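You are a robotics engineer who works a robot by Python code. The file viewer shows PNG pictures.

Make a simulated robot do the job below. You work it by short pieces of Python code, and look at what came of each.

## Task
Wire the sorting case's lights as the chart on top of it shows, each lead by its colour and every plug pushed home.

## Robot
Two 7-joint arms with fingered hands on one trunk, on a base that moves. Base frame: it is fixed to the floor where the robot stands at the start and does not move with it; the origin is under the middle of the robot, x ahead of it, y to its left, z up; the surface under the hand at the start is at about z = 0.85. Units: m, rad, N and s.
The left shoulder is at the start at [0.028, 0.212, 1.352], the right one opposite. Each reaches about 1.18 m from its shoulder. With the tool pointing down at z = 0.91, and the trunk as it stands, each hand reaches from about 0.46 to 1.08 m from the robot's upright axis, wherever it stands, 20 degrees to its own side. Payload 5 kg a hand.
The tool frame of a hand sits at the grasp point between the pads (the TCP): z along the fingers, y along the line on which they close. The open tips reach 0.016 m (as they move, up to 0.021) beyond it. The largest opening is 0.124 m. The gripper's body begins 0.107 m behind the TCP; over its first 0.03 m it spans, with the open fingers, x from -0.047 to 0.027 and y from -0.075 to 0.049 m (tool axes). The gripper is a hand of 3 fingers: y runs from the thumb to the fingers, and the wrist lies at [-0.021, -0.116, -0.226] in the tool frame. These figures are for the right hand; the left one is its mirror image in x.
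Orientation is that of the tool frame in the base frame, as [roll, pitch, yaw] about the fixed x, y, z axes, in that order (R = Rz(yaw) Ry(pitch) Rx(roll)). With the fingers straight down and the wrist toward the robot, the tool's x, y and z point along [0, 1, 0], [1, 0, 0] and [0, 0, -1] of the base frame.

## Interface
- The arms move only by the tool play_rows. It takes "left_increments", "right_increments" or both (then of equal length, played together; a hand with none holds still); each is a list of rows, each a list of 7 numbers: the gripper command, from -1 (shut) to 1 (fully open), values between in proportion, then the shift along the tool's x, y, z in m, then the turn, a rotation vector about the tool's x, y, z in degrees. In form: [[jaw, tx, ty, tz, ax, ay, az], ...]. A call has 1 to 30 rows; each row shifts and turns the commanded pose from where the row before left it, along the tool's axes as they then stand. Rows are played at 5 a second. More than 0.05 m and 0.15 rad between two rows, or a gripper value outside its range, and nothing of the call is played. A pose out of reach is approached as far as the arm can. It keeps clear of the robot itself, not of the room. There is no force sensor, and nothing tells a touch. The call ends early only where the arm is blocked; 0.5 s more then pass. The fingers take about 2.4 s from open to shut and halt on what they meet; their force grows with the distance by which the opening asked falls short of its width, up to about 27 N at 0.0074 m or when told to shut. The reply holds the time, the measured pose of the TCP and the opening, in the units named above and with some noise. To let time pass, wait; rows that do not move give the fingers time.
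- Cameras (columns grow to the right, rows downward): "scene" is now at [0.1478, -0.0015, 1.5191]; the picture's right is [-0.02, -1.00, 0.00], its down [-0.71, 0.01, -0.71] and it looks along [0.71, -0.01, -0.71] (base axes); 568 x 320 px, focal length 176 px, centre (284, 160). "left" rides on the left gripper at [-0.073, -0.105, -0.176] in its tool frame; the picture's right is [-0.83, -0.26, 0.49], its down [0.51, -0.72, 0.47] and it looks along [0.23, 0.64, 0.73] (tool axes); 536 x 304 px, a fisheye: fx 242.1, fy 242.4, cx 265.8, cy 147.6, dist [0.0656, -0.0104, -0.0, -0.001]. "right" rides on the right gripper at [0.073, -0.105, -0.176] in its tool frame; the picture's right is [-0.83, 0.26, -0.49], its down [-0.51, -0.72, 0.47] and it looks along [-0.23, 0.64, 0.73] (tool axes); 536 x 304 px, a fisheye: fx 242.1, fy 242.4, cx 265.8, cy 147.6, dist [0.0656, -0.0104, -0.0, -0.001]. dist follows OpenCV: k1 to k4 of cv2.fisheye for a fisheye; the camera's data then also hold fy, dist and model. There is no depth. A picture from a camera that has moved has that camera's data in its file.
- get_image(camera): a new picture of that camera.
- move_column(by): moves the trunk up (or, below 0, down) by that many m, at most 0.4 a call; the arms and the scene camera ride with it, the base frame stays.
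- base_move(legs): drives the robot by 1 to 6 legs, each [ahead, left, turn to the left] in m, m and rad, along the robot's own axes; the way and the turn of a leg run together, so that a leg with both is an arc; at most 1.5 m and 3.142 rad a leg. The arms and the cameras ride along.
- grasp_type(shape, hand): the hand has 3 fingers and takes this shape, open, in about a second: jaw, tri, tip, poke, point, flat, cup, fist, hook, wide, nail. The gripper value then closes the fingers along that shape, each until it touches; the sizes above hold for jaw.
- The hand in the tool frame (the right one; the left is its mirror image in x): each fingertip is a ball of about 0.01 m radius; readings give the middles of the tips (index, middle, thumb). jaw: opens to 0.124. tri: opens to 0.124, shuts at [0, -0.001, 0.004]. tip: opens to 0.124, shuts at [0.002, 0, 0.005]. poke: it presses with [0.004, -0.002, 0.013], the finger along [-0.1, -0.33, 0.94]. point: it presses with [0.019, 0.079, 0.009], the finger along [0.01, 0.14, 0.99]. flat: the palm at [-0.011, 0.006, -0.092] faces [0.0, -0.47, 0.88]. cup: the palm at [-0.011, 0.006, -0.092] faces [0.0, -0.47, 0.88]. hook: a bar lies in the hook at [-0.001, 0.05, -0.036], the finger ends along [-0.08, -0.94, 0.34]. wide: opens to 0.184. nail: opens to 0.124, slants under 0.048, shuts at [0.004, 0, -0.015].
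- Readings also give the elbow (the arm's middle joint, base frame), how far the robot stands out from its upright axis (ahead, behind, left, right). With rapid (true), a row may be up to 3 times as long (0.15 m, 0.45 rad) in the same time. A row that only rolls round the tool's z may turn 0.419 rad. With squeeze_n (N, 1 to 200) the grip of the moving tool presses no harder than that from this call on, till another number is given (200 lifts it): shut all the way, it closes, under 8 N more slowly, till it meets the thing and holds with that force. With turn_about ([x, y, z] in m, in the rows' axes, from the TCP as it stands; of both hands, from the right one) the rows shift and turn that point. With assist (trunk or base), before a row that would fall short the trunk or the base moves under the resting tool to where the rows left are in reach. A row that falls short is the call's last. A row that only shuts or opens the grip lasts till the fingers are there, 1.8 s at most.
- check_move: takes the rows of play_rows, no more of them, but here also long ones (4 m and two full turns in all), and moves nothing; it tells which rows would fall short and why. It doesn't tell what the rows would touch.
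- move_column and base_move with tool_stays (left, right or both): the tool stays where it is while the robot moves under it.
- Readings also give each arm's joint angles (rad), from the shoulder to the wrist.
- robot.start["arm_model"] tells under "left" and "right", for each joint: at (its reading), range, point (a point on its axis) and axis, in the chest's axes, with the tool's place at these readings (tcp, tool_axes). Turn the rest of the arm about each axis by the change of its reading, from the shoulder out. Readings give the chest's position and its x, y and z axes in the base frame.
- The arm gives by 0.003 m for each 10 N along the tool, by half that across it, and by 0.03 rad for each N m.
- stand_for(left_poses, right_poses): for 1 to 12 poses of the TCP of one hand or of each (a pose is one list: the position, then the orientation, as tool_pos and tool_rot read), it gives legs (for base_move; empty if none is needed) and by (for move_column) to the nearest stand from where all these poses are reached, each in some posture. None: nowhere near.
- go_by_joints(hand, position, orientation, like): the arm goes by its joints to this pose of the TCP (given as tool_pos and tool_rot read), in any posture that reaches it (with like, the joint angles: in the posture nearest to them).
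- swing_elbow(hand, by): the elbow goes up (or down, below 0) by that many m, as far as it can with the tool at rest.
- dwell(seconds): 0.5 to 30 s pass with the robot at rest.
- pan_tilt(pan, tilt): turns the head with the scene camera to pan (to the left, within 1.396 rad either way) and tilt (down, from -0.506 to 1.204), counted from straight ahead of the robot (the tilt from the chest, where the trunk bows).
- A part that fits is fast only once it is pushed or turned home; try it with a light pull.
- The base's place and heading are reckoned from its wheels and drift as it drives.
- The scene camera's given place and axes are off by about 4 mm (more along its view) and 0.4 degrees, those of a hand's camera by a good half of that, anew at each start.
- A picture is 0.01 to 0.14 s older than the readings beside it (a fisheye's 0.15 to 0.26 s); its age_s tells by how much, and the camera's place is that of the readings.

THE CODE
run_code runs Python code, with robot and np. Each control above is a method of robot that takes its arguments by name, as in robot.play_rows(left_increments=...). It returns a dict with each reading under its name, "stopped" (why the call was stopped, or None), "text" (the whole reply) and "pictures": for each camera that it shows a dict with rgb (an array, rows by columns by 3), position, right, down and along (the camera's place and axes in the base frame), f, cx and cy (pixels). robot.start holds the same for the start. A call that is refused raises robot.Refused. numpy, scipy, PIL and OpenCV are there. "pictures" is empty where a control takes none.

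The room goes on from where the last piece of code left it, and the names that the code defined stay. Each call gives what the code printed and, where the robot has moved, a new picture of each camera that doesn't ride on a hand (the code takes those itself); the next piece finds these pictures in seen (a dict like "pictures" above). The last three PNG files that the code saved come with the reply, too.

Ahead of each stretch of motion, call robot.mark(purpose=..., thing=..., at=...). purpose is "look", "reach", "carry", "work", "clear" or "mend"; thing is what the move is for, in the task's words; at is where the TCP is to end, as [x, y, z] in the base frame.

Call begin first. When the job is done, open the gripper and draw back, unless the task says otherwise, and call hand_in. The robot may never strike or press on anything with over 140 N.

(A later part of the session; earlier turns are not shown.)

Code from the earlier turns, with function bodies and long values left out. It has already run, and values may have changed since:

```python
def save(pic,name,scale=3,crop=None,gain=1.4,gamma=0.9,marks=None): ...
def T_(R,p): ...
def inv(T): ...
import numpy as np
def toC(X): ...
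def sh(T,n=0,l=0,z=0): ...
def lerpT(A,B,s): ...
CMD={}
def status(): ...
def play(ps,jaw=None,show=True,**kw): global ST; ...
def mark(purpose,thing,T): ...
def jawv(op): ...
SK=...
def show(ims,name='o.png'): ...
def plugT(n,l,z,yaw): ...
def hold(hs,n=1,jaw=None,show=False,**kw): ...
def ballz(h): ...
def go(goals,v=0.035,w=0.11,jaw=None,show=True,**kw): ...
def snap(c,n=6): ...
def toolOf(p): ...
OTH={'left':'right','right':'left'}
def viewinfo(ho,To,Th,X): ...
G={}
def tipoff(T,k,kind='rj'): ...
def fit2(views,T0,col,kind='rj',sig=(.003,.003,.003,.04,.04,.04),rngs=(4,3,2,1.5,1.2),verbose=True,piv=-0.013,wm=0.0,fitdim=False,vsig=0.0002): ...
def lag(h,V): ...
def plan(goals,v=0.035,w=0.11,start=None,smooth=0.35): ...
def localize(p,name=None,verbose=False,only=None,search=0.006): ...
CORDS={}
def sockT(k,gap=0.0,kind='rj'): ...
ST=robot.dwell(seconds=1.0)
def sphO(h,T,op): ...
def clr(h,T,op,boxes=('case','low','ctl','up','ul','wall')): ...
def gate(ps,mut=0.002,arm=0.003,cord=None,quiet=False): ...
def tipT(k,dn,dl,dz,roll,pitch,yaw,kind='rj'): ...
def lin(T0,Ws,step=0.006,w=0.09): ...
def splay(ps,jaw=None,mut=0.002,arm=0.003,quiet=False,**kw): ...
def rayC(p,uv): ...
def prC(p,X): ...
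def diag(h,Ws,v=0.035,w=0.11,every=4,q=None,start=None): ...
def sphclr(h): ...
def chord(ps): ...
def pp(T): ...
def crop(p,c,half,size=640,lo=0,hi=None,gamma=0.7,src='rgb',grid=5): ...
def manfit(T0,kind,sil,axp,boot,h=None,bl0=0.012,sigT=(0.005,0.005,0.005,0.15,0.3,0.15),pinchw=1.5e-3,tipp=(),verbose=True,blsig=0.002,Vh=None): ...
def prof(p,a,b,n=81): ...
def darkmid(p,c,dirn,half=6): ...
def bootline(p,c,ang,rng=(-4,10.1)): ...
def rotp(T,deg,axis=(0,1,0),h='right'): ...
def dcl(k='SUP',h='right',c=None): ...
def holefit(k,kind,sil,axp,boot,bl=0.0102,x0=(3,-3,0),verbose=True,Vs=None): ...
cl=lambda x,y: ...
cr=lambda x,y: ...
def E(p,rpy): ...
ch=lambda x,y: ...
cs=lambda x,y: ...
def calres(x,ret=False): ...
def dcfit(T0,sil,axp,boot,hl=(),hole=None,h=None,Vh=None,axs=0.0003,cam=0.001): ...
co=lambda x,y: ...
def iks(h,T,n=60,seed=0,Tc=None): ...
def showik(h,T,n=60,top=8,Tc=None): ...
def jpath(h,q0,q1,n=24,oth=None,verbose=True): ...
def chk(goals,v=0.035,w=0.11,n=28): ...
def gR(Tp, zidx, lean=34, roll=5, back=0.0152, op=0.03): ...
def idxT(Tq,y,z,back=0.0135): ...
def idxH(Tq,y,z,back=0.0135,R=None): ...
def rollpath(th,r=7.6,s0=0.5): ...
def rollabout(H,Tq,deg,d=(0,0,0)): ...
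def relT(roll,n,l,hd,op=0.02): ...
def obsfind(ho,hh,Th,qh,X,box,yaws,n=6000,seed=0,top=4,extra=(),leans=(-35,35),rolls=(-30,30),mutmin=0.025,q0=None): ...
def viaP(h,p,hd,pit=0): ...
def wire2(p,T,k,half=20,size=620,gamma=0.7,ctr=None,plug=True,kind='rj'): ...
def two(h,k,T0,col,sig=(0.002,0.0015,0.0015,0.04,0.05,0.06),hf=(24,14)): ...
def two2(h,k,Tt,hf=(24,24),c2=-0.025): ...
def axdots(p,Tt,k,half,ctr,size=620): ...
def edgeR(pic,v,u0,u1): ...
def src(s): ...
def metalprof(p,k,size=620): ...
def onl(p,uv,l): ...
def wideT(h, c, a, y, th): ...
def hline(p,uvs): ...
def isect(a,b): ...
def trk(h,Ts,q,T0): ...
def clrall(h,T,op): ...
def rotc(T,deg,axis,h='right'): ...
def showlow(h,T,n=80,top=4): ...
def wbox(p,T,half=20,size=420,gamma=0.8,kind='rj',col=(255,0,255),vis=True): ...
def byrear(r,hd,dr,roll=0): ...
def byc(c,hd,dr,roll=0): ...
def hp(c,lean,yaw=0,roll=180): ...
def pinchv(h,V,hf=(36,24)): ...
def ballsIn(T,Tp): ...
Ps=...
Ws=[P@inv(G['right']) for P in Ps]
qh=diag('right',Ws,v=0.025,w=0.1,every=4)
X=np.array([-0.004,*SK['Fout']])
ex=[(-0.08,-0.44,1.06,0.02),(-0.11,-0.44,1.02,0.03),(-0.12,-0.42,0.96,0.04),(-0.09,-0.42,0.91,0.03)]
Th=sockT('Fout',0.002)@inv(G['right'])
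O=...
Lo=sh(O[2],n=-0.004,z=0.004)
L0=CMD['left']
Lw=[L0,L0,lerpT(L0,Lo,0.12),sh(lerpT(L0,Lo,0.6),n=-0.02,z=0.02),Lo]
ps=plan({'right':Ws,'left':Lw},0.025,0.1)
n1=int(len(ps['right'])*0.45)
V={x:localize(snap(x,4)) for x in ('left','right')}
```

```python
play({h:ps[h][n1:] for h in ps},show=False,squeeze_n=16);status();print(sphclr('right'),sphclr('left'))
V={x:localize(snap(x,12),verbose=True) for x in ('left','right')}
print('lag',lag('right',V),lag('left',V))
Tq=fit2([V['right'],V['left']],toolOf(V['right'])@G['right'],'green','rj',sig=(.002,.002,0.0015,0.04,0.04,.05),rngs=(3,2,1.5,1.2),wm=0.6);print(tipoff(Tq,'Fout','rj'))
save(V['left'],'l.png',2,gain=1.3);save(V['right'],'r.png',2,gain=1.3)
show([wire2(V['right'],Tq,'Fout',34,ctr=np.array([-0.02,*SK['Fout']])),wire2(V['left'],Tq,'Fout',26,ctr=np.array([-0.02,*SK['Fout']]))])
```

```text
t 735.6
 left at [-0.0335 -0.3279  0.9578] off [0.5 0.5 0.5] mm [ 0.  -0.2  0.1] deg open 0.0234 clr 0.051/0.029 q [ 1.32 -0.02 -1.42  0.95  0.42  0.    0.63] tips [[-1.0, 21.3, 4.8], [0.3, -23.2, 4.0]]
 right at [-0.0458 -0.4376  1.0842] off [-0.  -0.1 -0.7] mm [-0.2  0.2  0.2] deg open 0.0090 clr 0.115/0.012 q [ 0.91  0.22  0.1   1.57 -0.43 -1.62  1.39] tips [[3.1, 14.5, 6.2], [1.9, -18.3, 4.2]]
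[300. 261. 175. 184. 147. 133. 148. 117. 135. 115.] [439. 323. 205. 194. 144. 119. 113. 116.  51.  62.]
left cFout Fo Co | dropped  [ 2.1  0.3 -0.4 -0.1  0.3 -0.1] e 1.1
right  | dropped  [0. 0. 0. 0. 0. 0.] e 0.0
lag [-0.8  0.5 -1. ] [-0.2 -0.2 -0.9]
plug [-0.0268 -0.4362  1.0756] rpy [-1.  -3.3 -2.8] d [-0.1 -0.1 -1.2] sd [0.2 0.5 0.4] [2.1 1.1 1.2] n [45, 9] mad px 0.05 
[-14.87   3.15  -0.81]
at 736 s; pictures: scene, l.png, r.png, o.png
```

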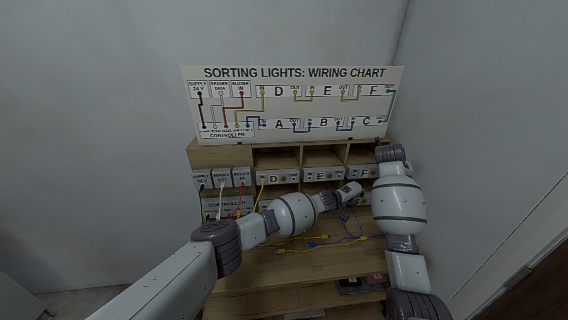

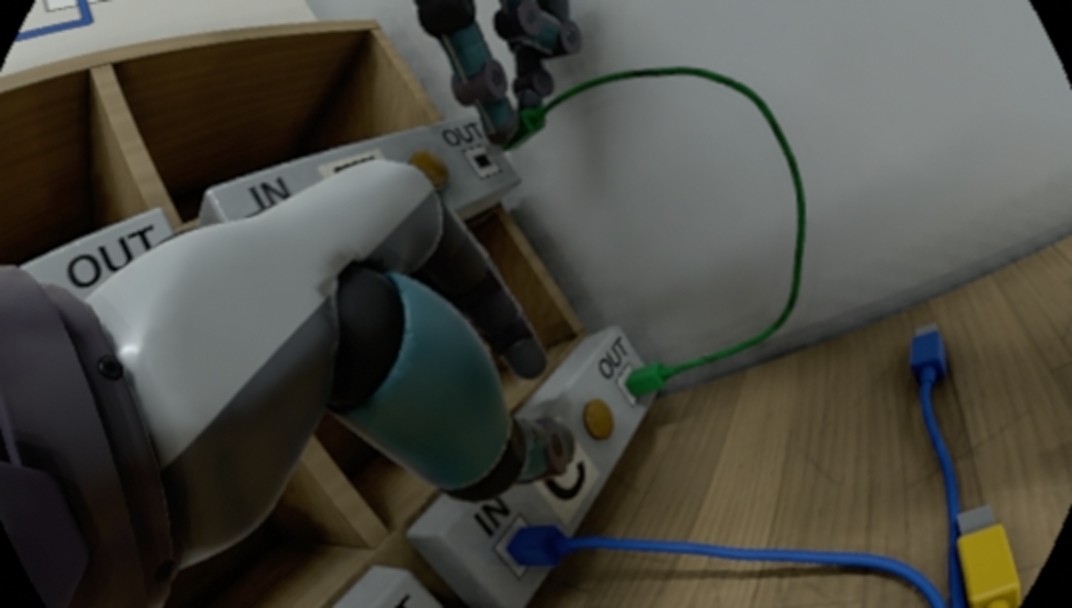

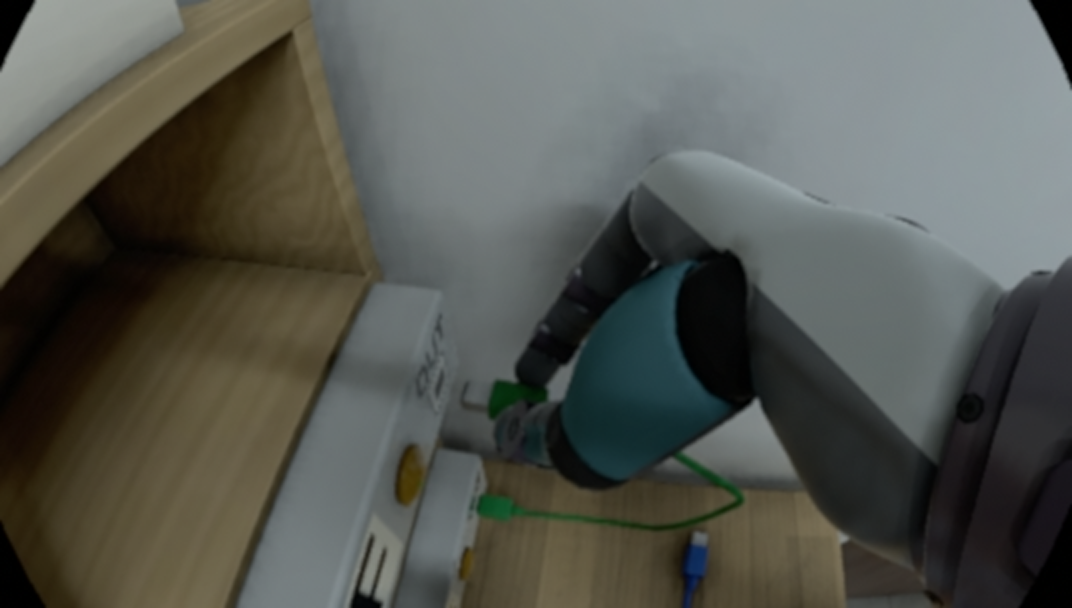

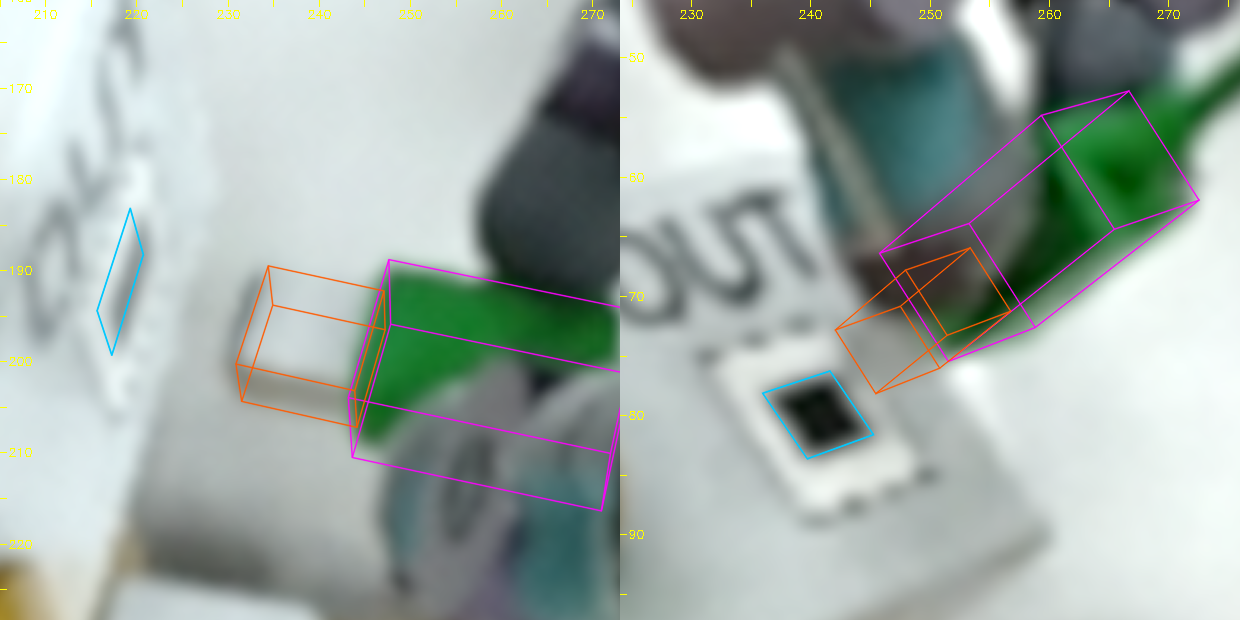

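```python
G['right']=inv(toolOf(V['right']))@Tq
goal=tipT('Fout',-2.8,0.3,0,0,0,-0.7)
H=goal@inv(Tq)@CMD['right'];print(pp(H),np.round(clr('right',sh(H,n=0.015),0.012),4))
mark('carry','the green lead',H)
go({'right':[H]},v=0.004,w=0.03,show=False,squeeze_n=20)
def meas(h,k,T0,col,hf=(24,20),sig=(.0015,.0015,0.0012,0.03,0.03,.04),n=14):
    V={x:localize(snap(x,n)) for x in ('left','right')}
    T=fit2([V['right'],V['left']],T0,col,'rj',sig=sig,rngs=(2.5,2,1.5,1.2),wm=0.6);print('tip',tipoff(T,k,'rj'),'lag',lag(h,V))
    c=np.array([-0.012,*SK[k]])
    a=wire2(V[h],T,k,hf[0],size=400,ctr=c);b=wire2(V[OTH[h]],T,k,hf[1],size=400,ctr=c)
    a2=crop(V[h],prC(V[h],c)[0],hf[0],400,gamma=0.7)[0];b2=crop(V[OTH[h]],prC(V[OTH[h]],c)[0],hf[1],400,gamma=0.7)[0]
    show([np.vstack([a,a2]),np.vstack([b,b2])]);return T,V
Tq,V=meas('right','Fout',goal,'green');status()
```

```text
(array([-0.033, -0.442,  1.087]), array([-179.,  -28.,   -4.])) [0.0046 4.     0.2209]
plug [-0.0148 -0.4392  1.0775] rpy [-0.1  0.4 -1.8] d [-0.   0.5  0.5] sd [0.2 0.4 0.3] [1.5 0.8 1. ] n [49, 22] mad px 0.08 
tip [-2.83  0.35  0.36] lag [-0.8 -0.  -2.3]
t 737.2
 left at [-0.0337 -0.3274  0.9577] off [0.3 0.9 0.4] mm [ 0.2 -0.3  0.1] deg open 0.0234 clr 0.051/0.029 q [ 1.31 -0.01 -1.42  0.95  0.42  0.    0.63] tips [[-1.0, 21.3, 4.8], [0.3, -23.2, 4.0]]
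 right at [-0.0326 -0.4412  1.0849] off [ 0.5  0.4 -2.5] mm [-0.1  0.   0.2] deg open 0.0108 clr 0.104/0.005 q [ 0.96  0.23  0.1   1.5  -0.4  -1.64  1.34] tips [[2.5, 13.6, 5.0], [1.9, -18.3, 4.2]]
at 737 s; pictures: scene, o.png
```

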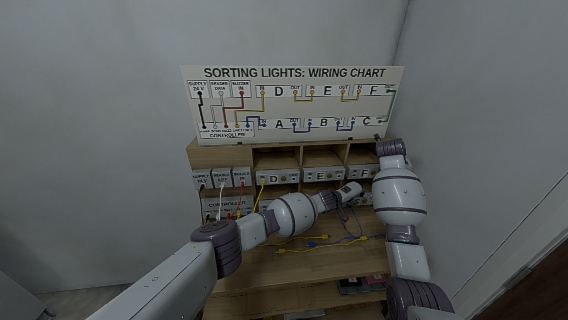

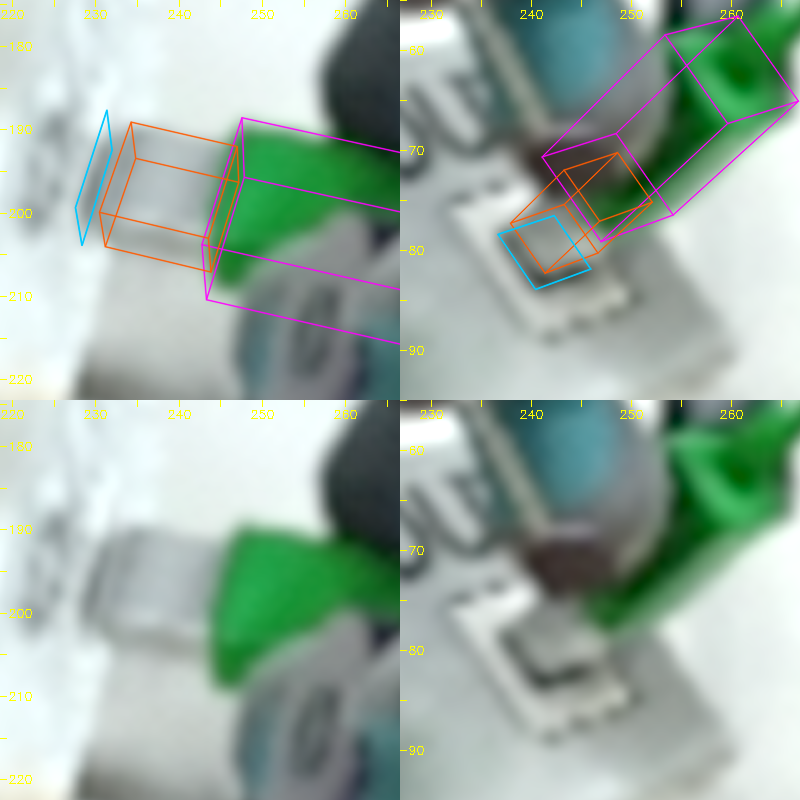

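```python
H0=tipT('Fout',-1.2,0.3,0.0,0,0,-1.0)@inv(Tq)@CMD['right'];H=sh(H0,n=0.0045)
mark('work','the green lead',sh(H,n=0.009))
go({'right':[H0,H]},v=0.0022,w=0.04,show=False)
Tq,V=meas('right','Fout',tipT('Fout',2.5,0.2,0,0,0,-1),'green');status()
```

```text
plug [-0.0109 -0.4401  1.0772] rpy [-0.5  0.   0.2] d [-1.3 -0.9  0.1] sd [0.3 0.5 0.3] [1.6 0.9 1.3] n [43, 16] mad px 0.06 
tip [ 1.15 -0.18  0.1 ] lag [-2.7  0.3 -0.7]
t 738.7
 left at [-0.0334 -0.3276  0.9564] off [ 0.6  0.8 -0.9] mm [ 0.  -0.2  0.1] deg open 0.0234 clr 0.052/0.030 q [ 1.31 -0.01 -1.42  0.95  0.42  0.    0.63] tips [[-1.0, 21.3, 4.8], [0.3, -23.2, 4.0]]
 right at [-0.0283 -0.4419  1.0869] off [-1.4  0.3  0.1] mm [-0.2  0.2  0. ] deg open 0.0107 clr 0.102/0.004 q [ 0.97  0.23  0.1   1.49 -0.39 -1.62  1.33] tips [[2.5, 13.6, 5.0], [1.3, -17.2, 4.3]]
at 739 s; pictures: scene, o.png
```

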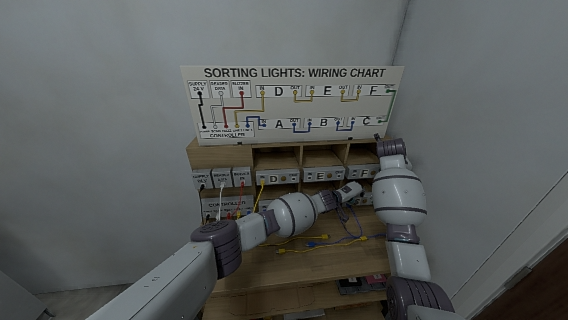

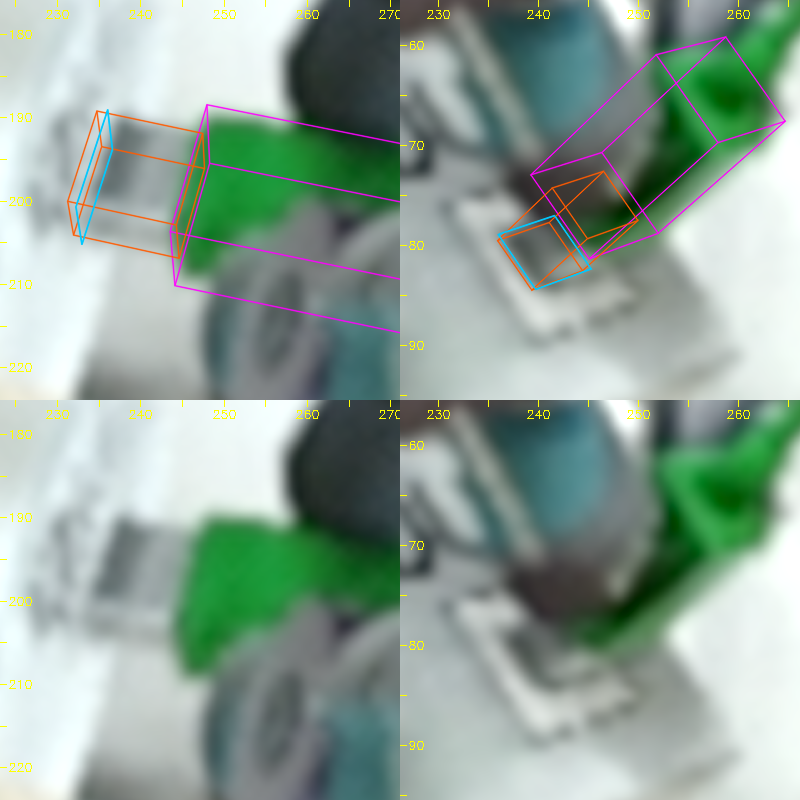

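```python
go({'right':[sh(CMD['right'],n=0.0065,z=-0.0008)]},v=0.0025,w=0.04,show=False,squeeze_n=23)
Tq,V=meas('right','Fout',tipT('Fout',7,0,0,0,0,0),'green');status()
```

```text
plug [-0.0061 -0.4413  1.0774] rpy [-0.2 -0.4 -0.9] d [-1.1 -1.2  0.2] sd [0.7 0.9 0.6] [1.6 1.5 2.1] n [0, 13] mad px 0.03 
tip [ 5.86 -1.62  0.37] lag [-0.2  0.7 -1.8]
t 740.0
 left at [-0.0329 -0.3272  0.956 ] off [ 1.1  1.1 -1.3] mm [ 0.1 -0.3  0.1] deg open 0.0234 clr 0.051/0.030 q [ 1.31 -0.01 -1.42  0.95  0.42 -0.    0.63] tips [[-1.0, 21.3, 4.8], [0.3, -23.2, 4.0]]
 right at [-0.0194 -0.4402  1.0844] off [ 1.1  1.9 -1.6] mm [-0.1  0.1  0. ] deg open 0.0062 clr 0.102/0.004 q [ 0.98  0.23  0.09  1.46 -0.4  -1.61  1.34] tips [[4.5, 7.0, 3.2], [-1.0, -8.4, 1.4]]
at 741 s; pictures: scene, o.png
```

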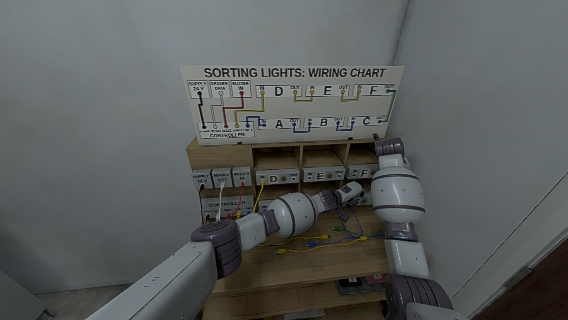

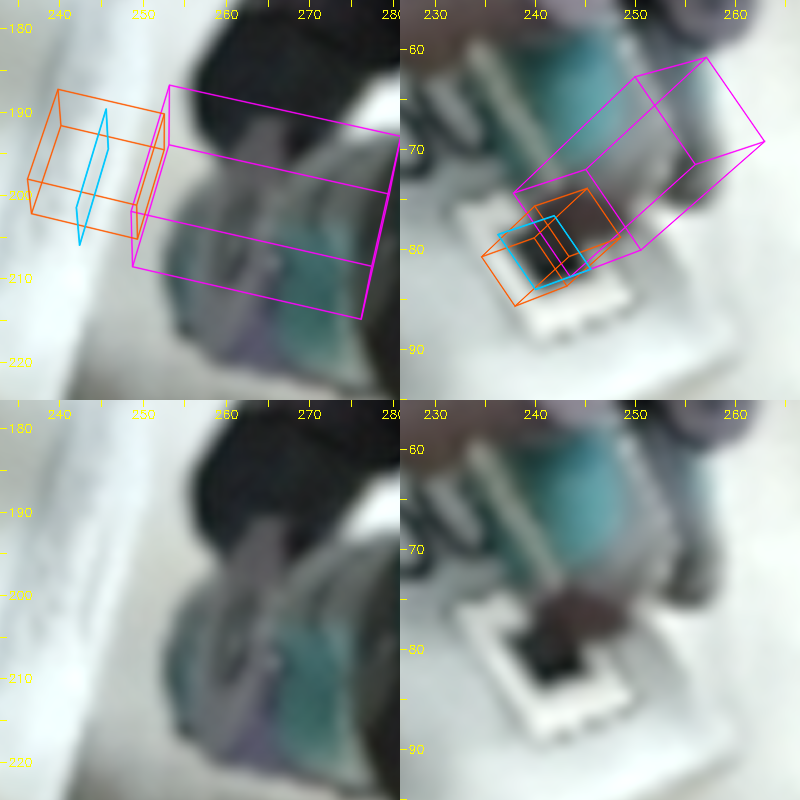

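```python
V={x:localize(snap(x,8)) for x in ('left','right')};S=snap('scene',8)
save(V['left'],'l.png',2,gain=1.3);save(V['right'],'r.png',2,gain=1.3);show([crop(S,(350,225),50,800,gamma=0.7)[0]])
```

```text
at 741 s; pictures: l.png, r.png, o.png
```

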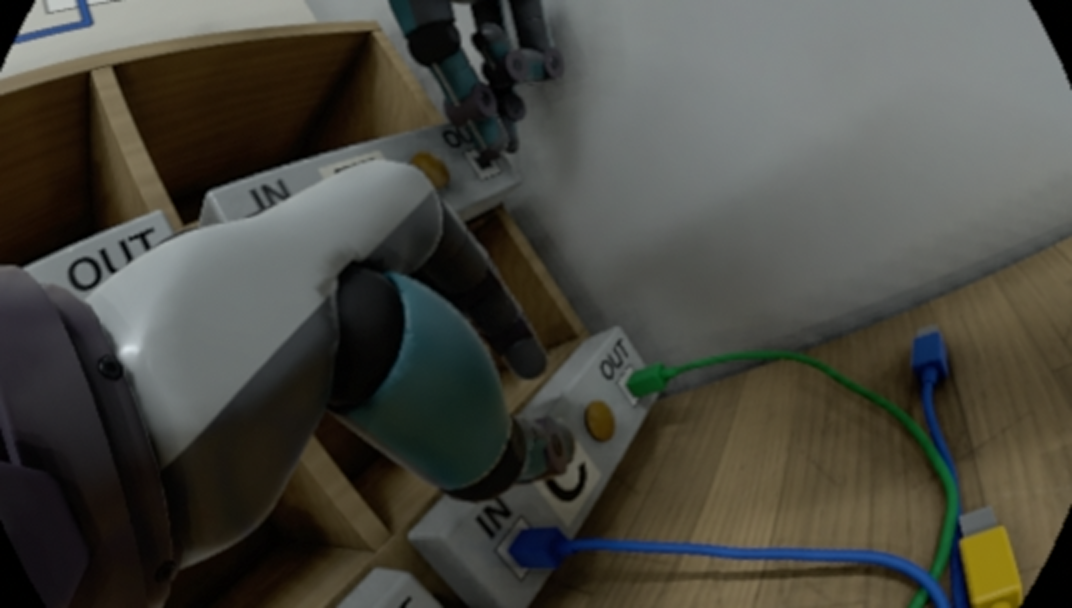

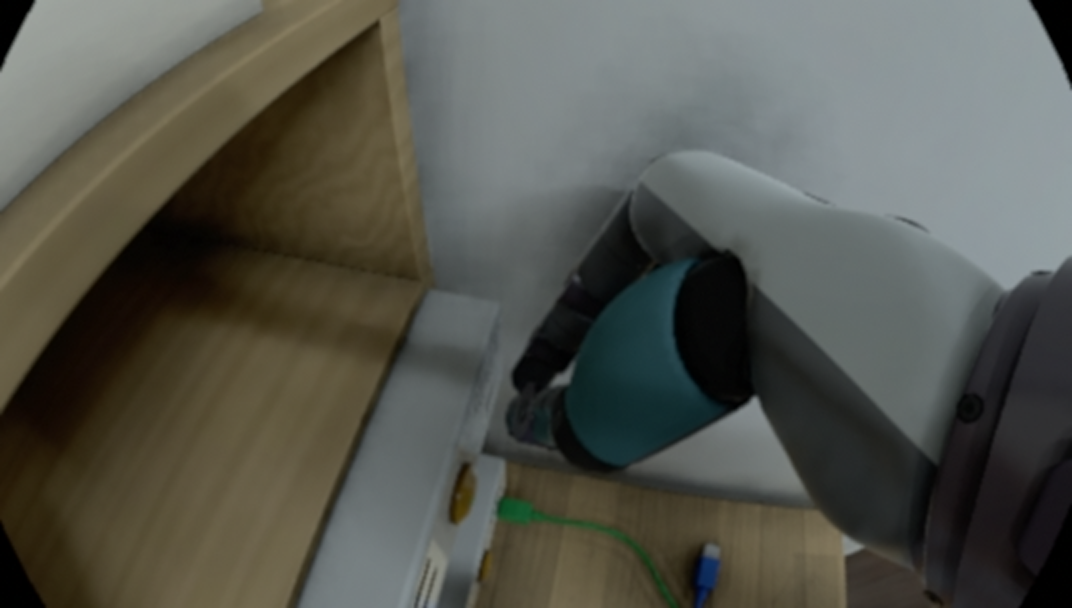

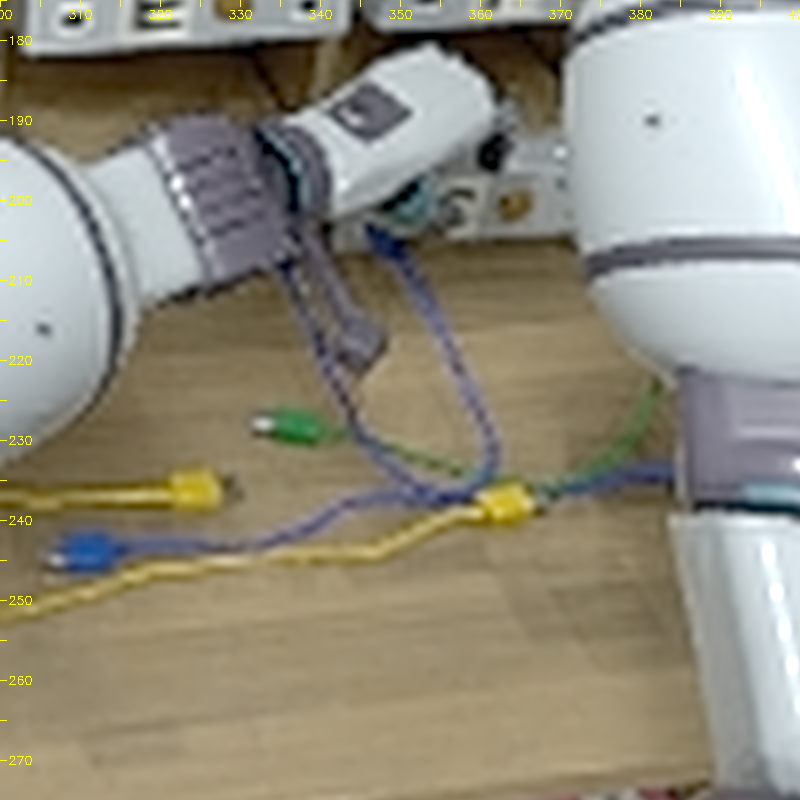

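```python
def sp(uv,z=0.857):
    o,d=rayC(S,np.array(uv,float));return (o+d*(z-o[2])/d[2]).round(3)
print('nose',sp((332.5,228)),'body',sp((336.8,228.2)),'rear',sp((340,228.8)))
print('green',[sp(u,0.854) for u in [(345,230),(352,232),(358,234.5),(368,236),(376,233),(382,224)]])
print('y2R body',sp((324.5,236)),'nose',sp((329,236)),'y3R',sp((363,238)),'b3L',sp((311.5,244)))
print('blueloop',[sp(u,z) for u,z in [((338,214),0.89),((344,228),0.875),((350,234),0.868),((357,236.5),0.862),((361,232),0.868),((356,218),0.885)]])
print(CORDS['b1'].round(3)[::3] if hasattr(CORDS['b1'],'round') else None,CORDS.keys())
show([crop(V['left'],(450,270),60,640,gamma=0.8)[0]])
```

```text
nose [-0.121 -0.171  0.857] body [-0.124 -0.191  0.857] rear [-0.129 -0.205  0.857]
green [array([-0.136, -0.227,  0.854]), array([-0.151, -0.255,  0.854]), array([-0.167, -0.276,  0.854]), array([-0.181, -0.317,  0.854]), array([-0.17 , -0.363,  0.854]), array([-0.124, -0.422,  0.854])]
y2R body [-0.159 -0.119  0.857] nose [-0.162 -0.139  0.857] y3R [-0.19  -0.287  0.857] b3L [-0.192 -0.05   0.857]
blueloop [array([-0.069, -0.214,  0.89 ]), array([-0.141, -0.216,  0.875]), array([-0.171, -0.233,  0.868]), array([-0.183, -0.262,  0.862]), array([-0.167, -0.288,  0.868]), array([-0.099, -0.294,  0.885])]
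[[-0.005 -0.22   0.897]
 [-0.059 -0.219  0.892]
 [-0.109 -0.22   0.875]
 [-0.157 -0.228  0.86 ]
 [-0.186 -0.256  0.859]
 [-0.153 -0.295  0.866]
 [-0.109 -0.299  0.885]
 [-0.067 -0.298  0.895]
 [-0.025 -0.296  0.897]] dict_keys(['y1', 'b2', 'r', 'b1', 'w', 'k'])
at 741 s; pictures: o.png
```

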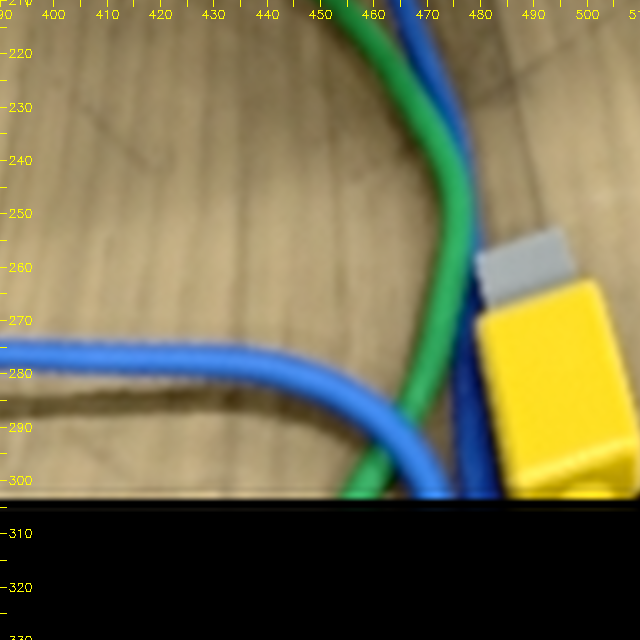

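```python
Tpp=plugT(-0.1205,-0.181,0.858,74)
Tg=rotp(gR(Tpp,0.8618,31,0.5,back=0.0165),-6.5,(0,0,1));hv=sh(Tg,z=0.028)@T_(np.eye(3),(0,0,-0.006));print(pp(Tg),np.round(clr('right',Tg,0.028),3))
R0=CMD['right'];L0=CMD['left']
Ws=[sh(R0,n=-0.025,l=0.006),hp((-0.085,-0.41,1.07),30,5),hp((-0.125,-0.33,1.01),30,30),hp((-0.13,-0.24,0.93),31,58),hv]
Lv=E((-0.15,0.03,0.975),(150,-30,8))
print(viewinfo('left',Lv,Tg,np.array([-0.122,-0.19,0.858])))
Lw=[sh(lerpT(L0,Lv,0.2),n=-0.012,z=0.018),sh(lerpT(L0,Lv,0.55),z=0.02),sh(lerpT(L0,Lv,0.85),z=0.008),Lv,Lv]
ps=plan({'right':Ws,'left':Lw},0.03,0.11);gate(ps);q=diag('right',Ws+[Tg],every=4);r=chk({'right':Ws,'left':Lw},0.03,0.11)
```

```text
(array([-0.125, -0.2  ,  0.865]), array([-179.,  -31.,   67.])) [ 0.084 14.    -0.001]
{'uv': array([326.34782141, 150.25982112]), 'free': np.float64(58.71099090576172), 'los': np.float64(0.00701397717341498), 'dist': np.float64(0.4486123620872544), 'dir': array([-0.36810504,  0.85093181,  0.37471822])}
rows 24 {'right': [0.101, 0.004, 0.353, 0.0], 'left': [0.053, 0.03, 0.388, 0.0]} mut 0.094 cord {'right': 0.01, 'left': 0.026} OK
0 [-0.02 -0.44  1.09] [ 0.98  0.23  0.1   1.46 -0.39 -1.62  1.33] j6 0.39 arm 0.101 elb [-0.5  -0.22  1.03]
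4 [-0.08 -0.41  1.07] [ 0.82  0.24  0.13  1.72 -0.29 -1.64  1.23] j6 0.37 arm 0.114 elb [-0.55 -0.22  0.98]
8 [-0.12 -0.34  1.02] [ 0.62  0.26  0.16  1.89  0.01 -1.52  1.  ] j6 0.48 arm 0.119 elb [-0.63 -0.22  0.94]
12 [-0.13 -0.27  0.96] [ 0.51  0.29  0.13  1.87  0.33 -1.36  0.74] j4 0.64 arm 0.118 elb [-0.68 -0.23  0.92]
16 [-0.13 -0.2   0.88] [ 0.48  0.3   0.04  1.75  0.55 -1.22  0.49] j2 0.70 arm 0.100 elb [-0.7  -0.23  0.92]
18 [-0.13 -0.2   0.87] [ 0.47  0.3   0.04  1.72  0.55 -1.18  0.47] j2 0.70 arm 0.091 elb [-0.7  -0.22  0.91]
every row is in reach
left fingertips at the last pose, as now bent (base frame): [[0.757, 0.032, 0.979], [0.737, 0.081, 1.022], [0.759, 0.073, 0.962]]
right fingertips at the last pose, as now bent (base frame): [[0.817, -0.173, 0.892], [0.793, -0.213, 0.939], [0.799, -0.172, 0.892]]
at 741 s; pictures: scene
```

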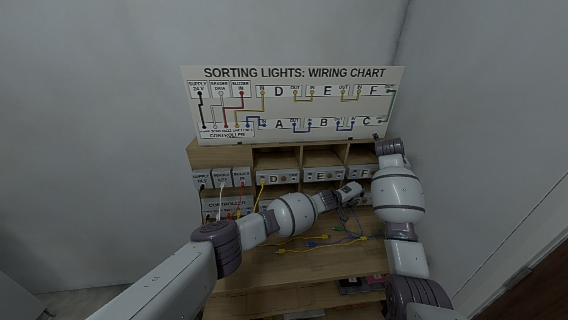

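```python
mark('mend','the green lead',Tg)
play(ps,jaw={'right':jawv(0.028)},show=False);status();print(sphclr('right'),toC(ST['right_elbow']).round(3))
V={x:localize(snap(x,10)) for x in ('left','right')}
save(V['left'],'l.png',2,gain=1.3);save(V['right'],'r.png',2,gain=1.3)
Tp1=fit2([V['right']],Tpp,'green','rj',sig=(.006,.006,2e-4,2e-3,2e-3,.15),rngs=(8,6,4,3,2,1.5,1.2))
show([wbox(V['right'],Tp1,32,600,0.6),wbox(V['left'],Tp1,20,600)])
```

```text
t 745.5
 left at [-0.1486  0.0311  0.9738] off [ 1.4  1.1 -1.2] mm [-0.2 -0.3 -0. ] deg open 0.0234 clr 0.157/0.123 q [ 1.55  0.78 -1.78  1.85  0.32 -0.04  0.4 ] tips [[-1.0, 21.3, 4.8], [0.3, -23.2, 4.0]]
 right at [-0.1255 -0.2038  0.8958] off [ 1.  -0.7 -2.4] mm [-0.3 -0.3 -0.1] deg open 0.0275 clr 0.108/0.066 q [ 0.48  0.32  0.04  1.76  0.55 -1.23  0.5 ] tips [[0.9, 23.6, 4.9], [-0.2, -24.7, 3.9]]
[295. 250. 192. 192. 131. 108. 134. 132. 190. 148.] [-0.694 -0.234  0.924]
plug [-0.1171 -0.1856  0.858 ] rpy [ 0.  -0.  72.7] d [-3.5 -4.2 -0. ] sd [0.2 0.3 0.2] [0.1 0.1 0.8] n [36] mad px 0.07
at 746 s; pictures: scene, l.png, r.png, o.png
```

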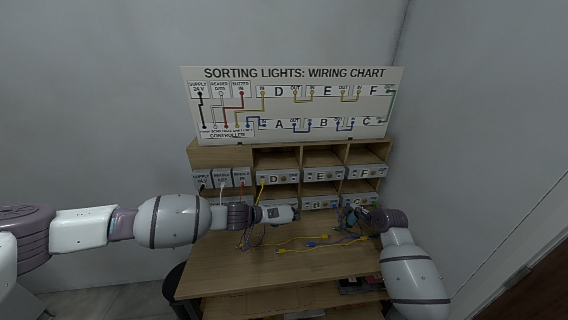

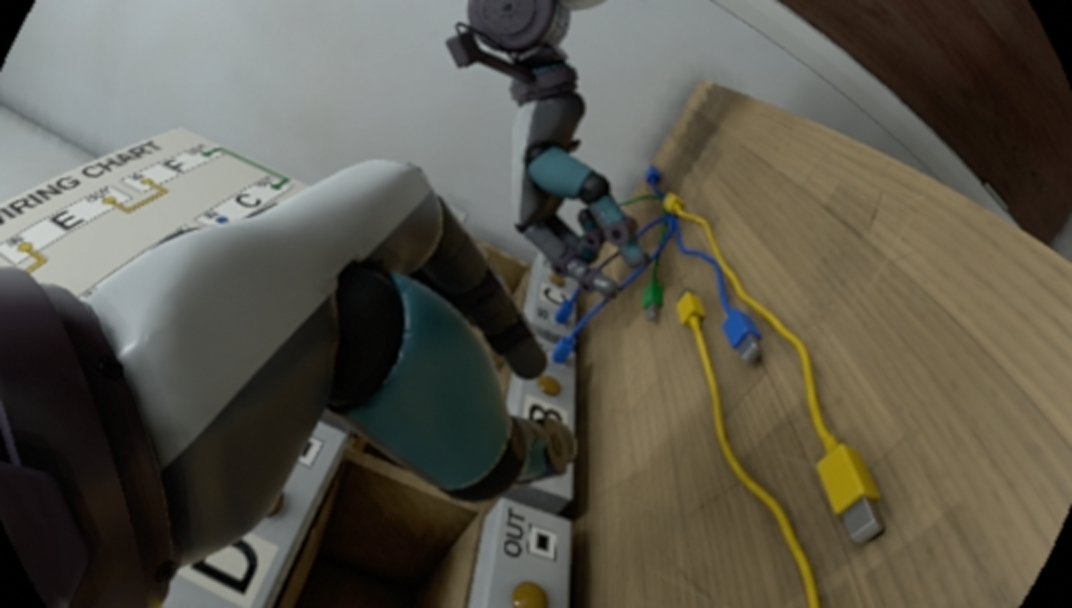

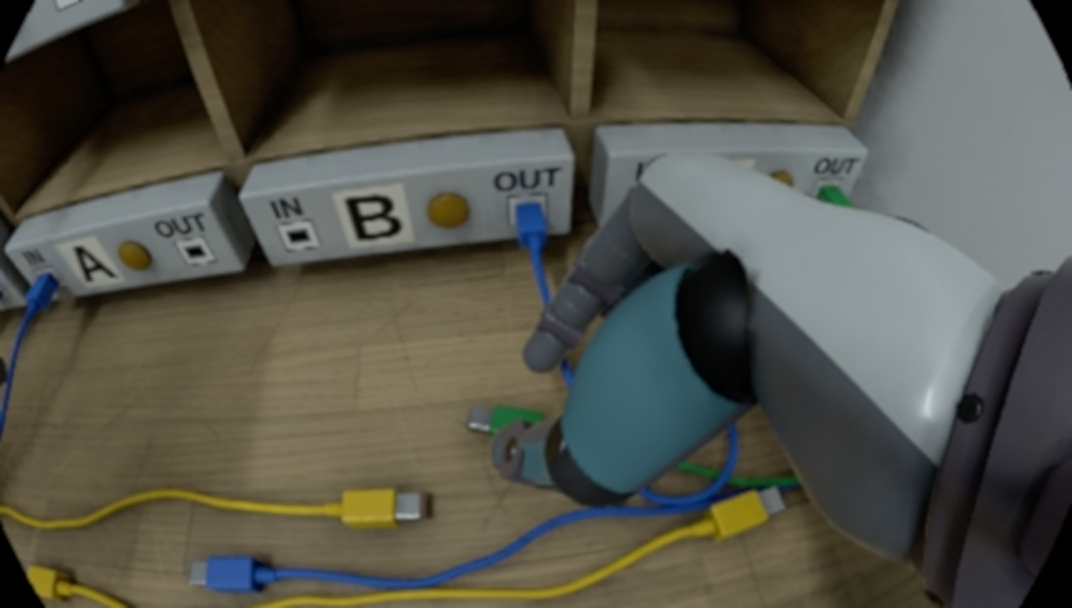

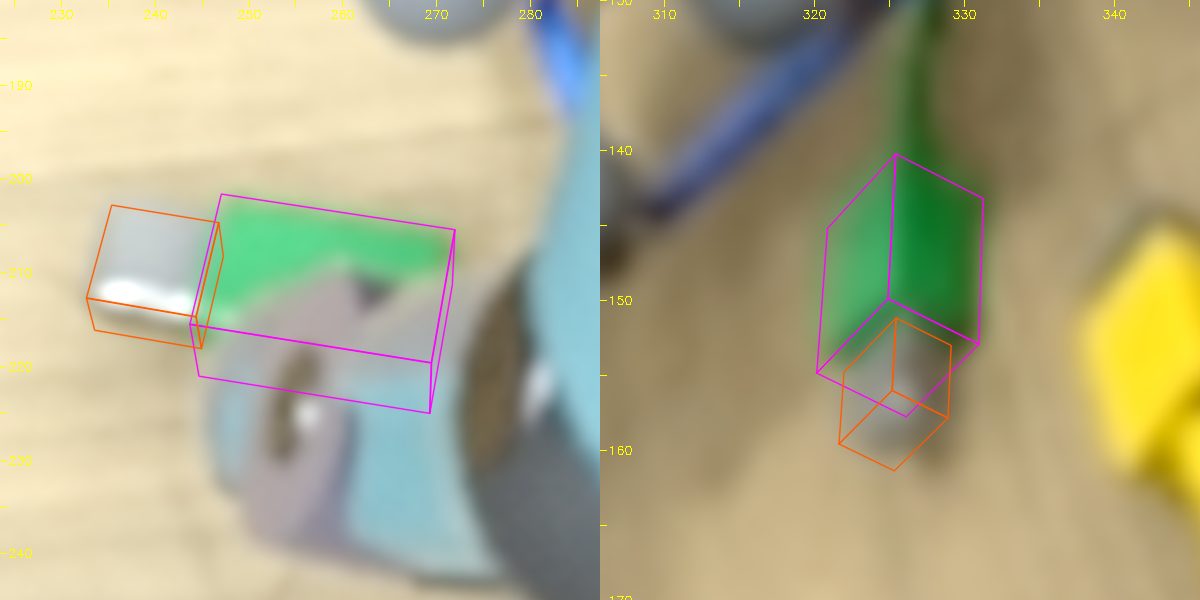

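```python
def tricurve(pa,ua,pb,ub):
    ub=np.array(ub,float);t=np.linspace(0,len(ub)-1,200);U=np.stack([np.interp(t,range(len(ub)),ub[:,i]) for i in (0,1)],1);R=[rayC(pb,u) for u in U];out=[]
    for u in ua:
        o,d=rayC(pa,np.array(u,float));best=None
        for o2,d2 in R:
            s=np.linalg.lstsq(np.stack([d,-d2],1),o2-o,rcond=None)[0];e=np.linalg.norm(o+s[0]*d-o2-s[1]*d2)
            if best is None or e<best[0]:best=(e,o+s[0]*d)
        out.append(np.r_[best[1],best[0]])
    return np.array(out)
B=tricurve(V['right'],[(269,135),(274,151),(283,187)],V['left'],[(285,170),(297,156),(309,144.5),(324,131.5),(333,118)]);print(B.round(4))
Tpp=plugT(Tp1[0,3],Tp1[1,3],0.858,72.7)
Tg=rotp(gR(Tpp,0.8615,29,0.3,back=0.0148),-6.5,(0,0,1));print(ballsIn(Tg,Tpp))
P,r_=sphO('right',Tg,0.026)
Bc=np.array([B[0,:3]+(B[2,:3]-B[0,:3])*t for t in np.linspace(0,2.0,30)]);print(Bc[-1])
print(((np.linalg.norm(P[:,None]-Bc[None],axis=2).min(1)-r_-0.0023)*1000).round(0))
```

```text
[[-0.0474 -0.219   0.8933  0.0003]
 [-0.068  -0.2214  0.8901  0.0001]
 [-0.1066 -0.2245  0.88    0.    ]]
(array([-14.6, -16.6,   3.7]), array([-15. ,  16.6,   4.1]))
[-0.16574701 -0.23000533  0.86666377]
[ 12.  -2.  -8.  11.  25.  21.  20.  29.   7. 175.  96.  67.  47.  47.  24.  26.]
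at 746 s; pictures: none, as the robot has not moved
```

```python
Tg=rotp(gR(Tpp,0.8615,16,0.8,back=0.0158),-6.0,(0,0,1));print(ballsIn(Tg,Tpp))
P,r_=sphO('right',Tg,0.026)
print(((np.linalg.norm(P[:,None]-Bc[None],axis=2).min(1)-r_-0.0023)*1000).round(0))
d=toolOf(V['right'])[:3,3]-CMD['right'][:3,3];print(d.round(4))
H=sh(Tg,n=-d[0],l=-d[1],z=0.0008)
mark('reach','the green lead',H)
splay({'right':lin(CMD['right'],[sh(H,z=0.018,l=0.003),sh(H,z=0.006),H],[0.006,0.005,0.003],0.07)})
status();print(ballz('right'))
V={x:localize(snap(x,10)) for x in ('left','right')}
Tp3=fit2([V['right'],V['left']],Tpp,'green','rj',sig=(.003,.003,0.002,0.02,0.02,.1),rngs=(3,2,1.5,1.2),wm=0.6)
print(ballsIn(toolOf(V['right']),Tp3))
show([wbox(V['right'],Tp3,32,600,0.6),wbox(V['left'],Tp3,24,600)])
```

```text
(array([-15.4, -16.6,   3.6]), array([-15.9,  16.6,   5.2]))
[ 11.  -2.  -8.  10.  24.  22.  25.  38.  10. 185. 106.  76.  51.  57.  24.  33.]
[ 0.0014 -0.0031 -0.0021]
rows 11 {'right': [0.098, 0.041, 0.654, 0.0]} mut 0.125 cord {'right': -0.004} OK
t 747.7
 left at [-0.149   0.031   0.9741] off [ 1.   1.  -0.9] mm [-0.3 -0.1 -0. ] deg open 0.0234 clr 0.158/0.123 q [ 1.55  0.78 -1.78  1.85  0.32 -0.04  0.4 ] tips [[-1.0, 21.3, 4.8], [0.3, -23.2, 4.0]]
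 right at [-0.123  -0.2008  0.8677] off [ 0.2 -0.7  0.9] mm [-0.  -0.1  0. ] deg open 0.0279 clr 0.098/0.040 q [ 0.53  0.33 -0.1   1.74  0.31 -1.31  0.54] tips [[1.9, 24.1, 4.8], [-0.2, -24.7, 3.9]]
[0.8633 0.8642]
plug [-0.1184 -0.1853  0.8585] rpy [-1.  -0.3 70.2] d [-0.1  1.9  0.5] sd [0.3 0.4 0.4] [1.1 1.  0.7] n [58, 21] mad px 0.13 
(array([-12.1, -16.1,   3.3]), array([-14. ,  17. ,   5.5]))
at 748 s; pictures: scene, o.png
```

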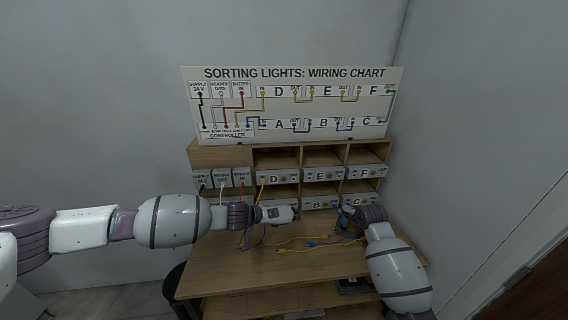

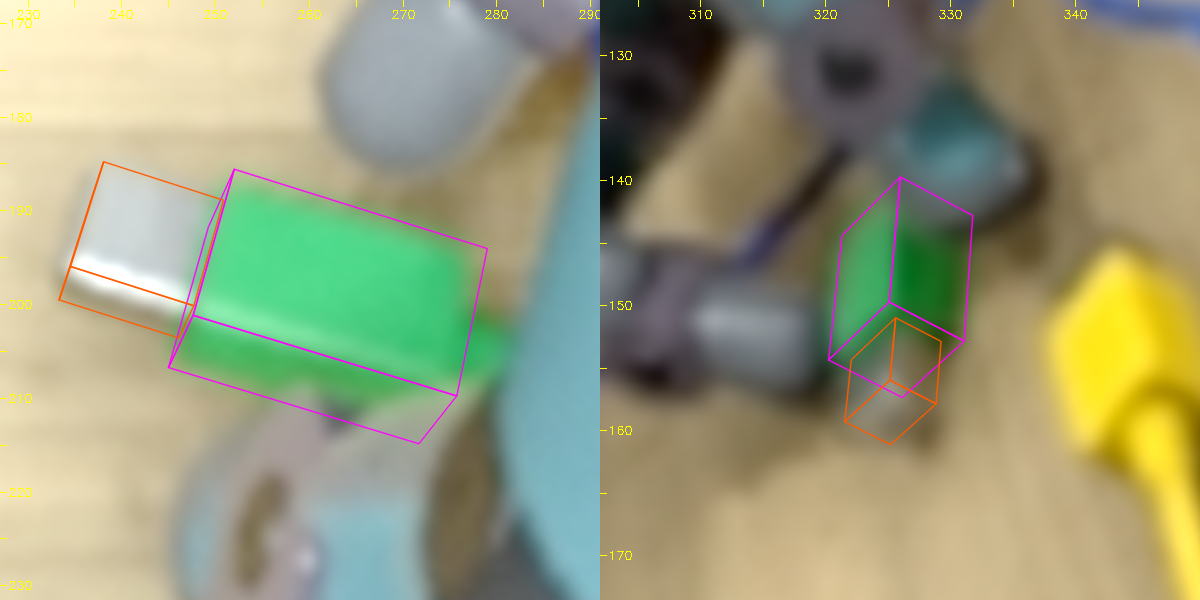

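```python
H=rotp(sh(CMD['right'],n=-0.0007,l=-0.002,z=-0.0006),-2,(0,0,1))
go({'right':[H]},v=0.003,show=False);print(ballz('right'))
hold(['right'],1,jaw={'right':-1},squeeze_n=9)
status();print(ballz('right'))
V={x:localize(snap(x,10)) for x in ('left','right')}
Tq=fit2([V['right'],V['left']],Tp3,'green','rj',sig=(.002,.002,0.001,0.02,0.02,.05),rngs=(3,2,1.5,1.2),wm=0.6)
print(ballsIn(toolOf(V['right']),Tq))
show([wbox(V['right'],Tq,32,600,0.6),wbox(V['left'],Tq,24,600)])
```

```text
[0.8618 0.8631]
t 748.9
 left at [-0.15    0.0305  0.9746] off [-0.   0.5 -0.4] mm [-0.3 -0.1 -0.1] deg open 0.0234 clr 0.158/0.123 q [ 1.55  0.78 -1.78  1.85  0.32 -0.04  0.4 ] tips [[-1.0, 21.3, 4.8], [0.3, -23.2, 4.0]]
 right at [-0.1231 -0.2028  0.8666] off [ 0.8 -0.7  0.4] mm [ 0.1  0.1 -0. ] deg open 0.0170 clr 0.099/0.040 q [ 0.52  0.32 -0.09  1.75  0.28 -1.32  0.57] tips [[2.3, 18.1, 5.5], [1.0, -20.0, 4.4]]
[0.8617 0.863 ]
plug [-0.1184 -0.1848  0.8587] rpy [-1.5 -0.7 69.5] d [0.5 0.3 0.1] sd [0.3 0.3 0.4] [1.1 1.  0.7] n [53, 23] mad px 0.13 
(array([-14.5, -14.7,   3.1]), array([-15.7,  18.5,   5.7]))
at 749 s; pictures: scene, o.png
```

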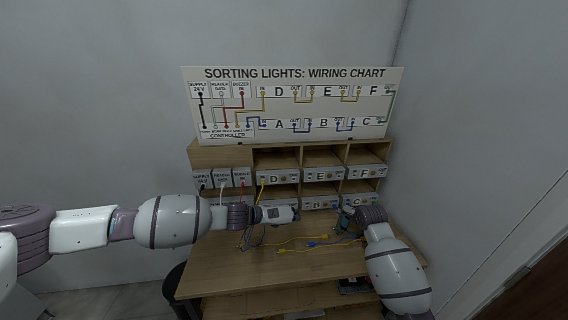

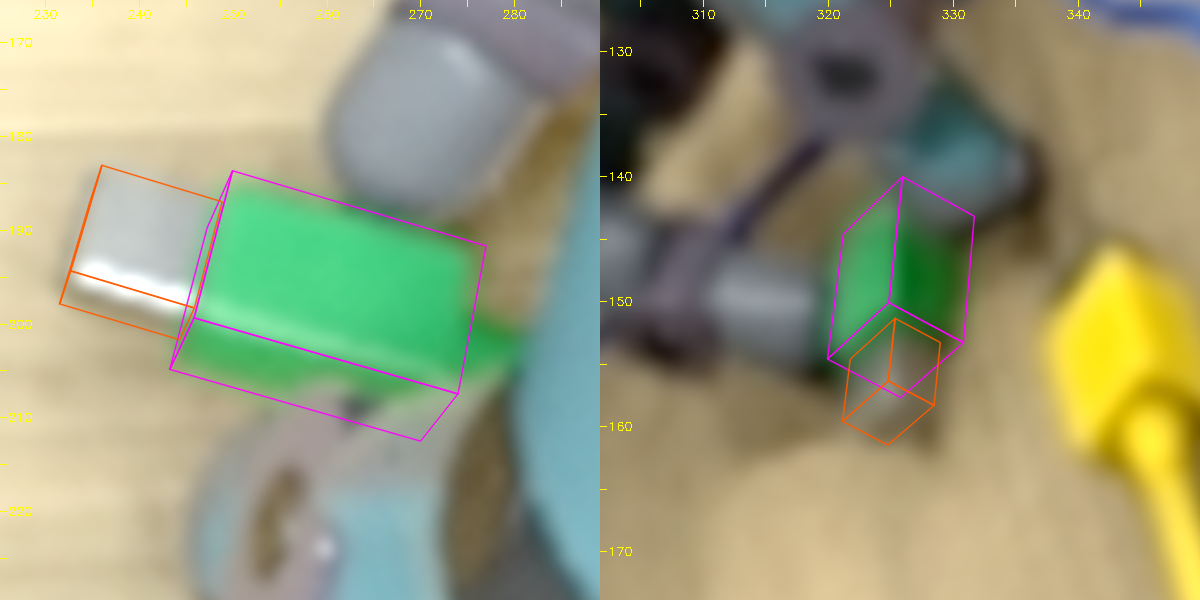

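```python
hold(['right'],3,jaw={'right':-1},squeeze_n=9)
status();print(ballz('right'))
V={x:localize(snap(x,10)) for x in ('left','right')}
Tq=fit2([V['right'],V['left']],Tp3,'green','rj',sig=(.002,.002,0.001,0.02,0.02,.05),rngs=(3,2,1.5,1.2),wm=0.6)
print(ballsIn(toolOf(V['right']),Tq))
show([wbox(V['right'],Tq,32,600,0.6),wbox(V['left'],Tq,24,600)])
```

```text
t 750.0
 left at [-0.1498  0.0303  0.9748] off [ 0.2  0.3 -0.2] mm [-0.3 -0.1 -0.1] deg open 0.0234 clr 0.158/0.123 q [ 1.55  0.78 -1.78  1.85  0.32 -0.04  0.4 ] tips [[-1.0, 21.3, 4.8], [0.3, -23.2, 4.0]]
 right at [-0.1244 -0.203   0.8662] off [-0.4 -1.   0. ] mm [-0.2  0.   0. ] deg open 0.0080 clr 0.099/0.041 q [ 0.52  0.32 -0.09  1.75  0.28 -1.32  0.57] tips [[3.3, 13.9, 6.0], [-0.1, -17.2, 4.2]]
[0.8612 0.8623]
plug [-0.1194 -0.1847  0.8585] rpy [-1.7  0.1 69.8] d [0.2 1.2 0.1] sd [0.3 0.4 0.5] [1.1 1.  0.9] n [47, 22] mad px 0.17 
(array([-15. , -16.9,   3.2]), array([-16. ,  16.2,   5.7]))
at 750 s; pictures: scene, o.png
```

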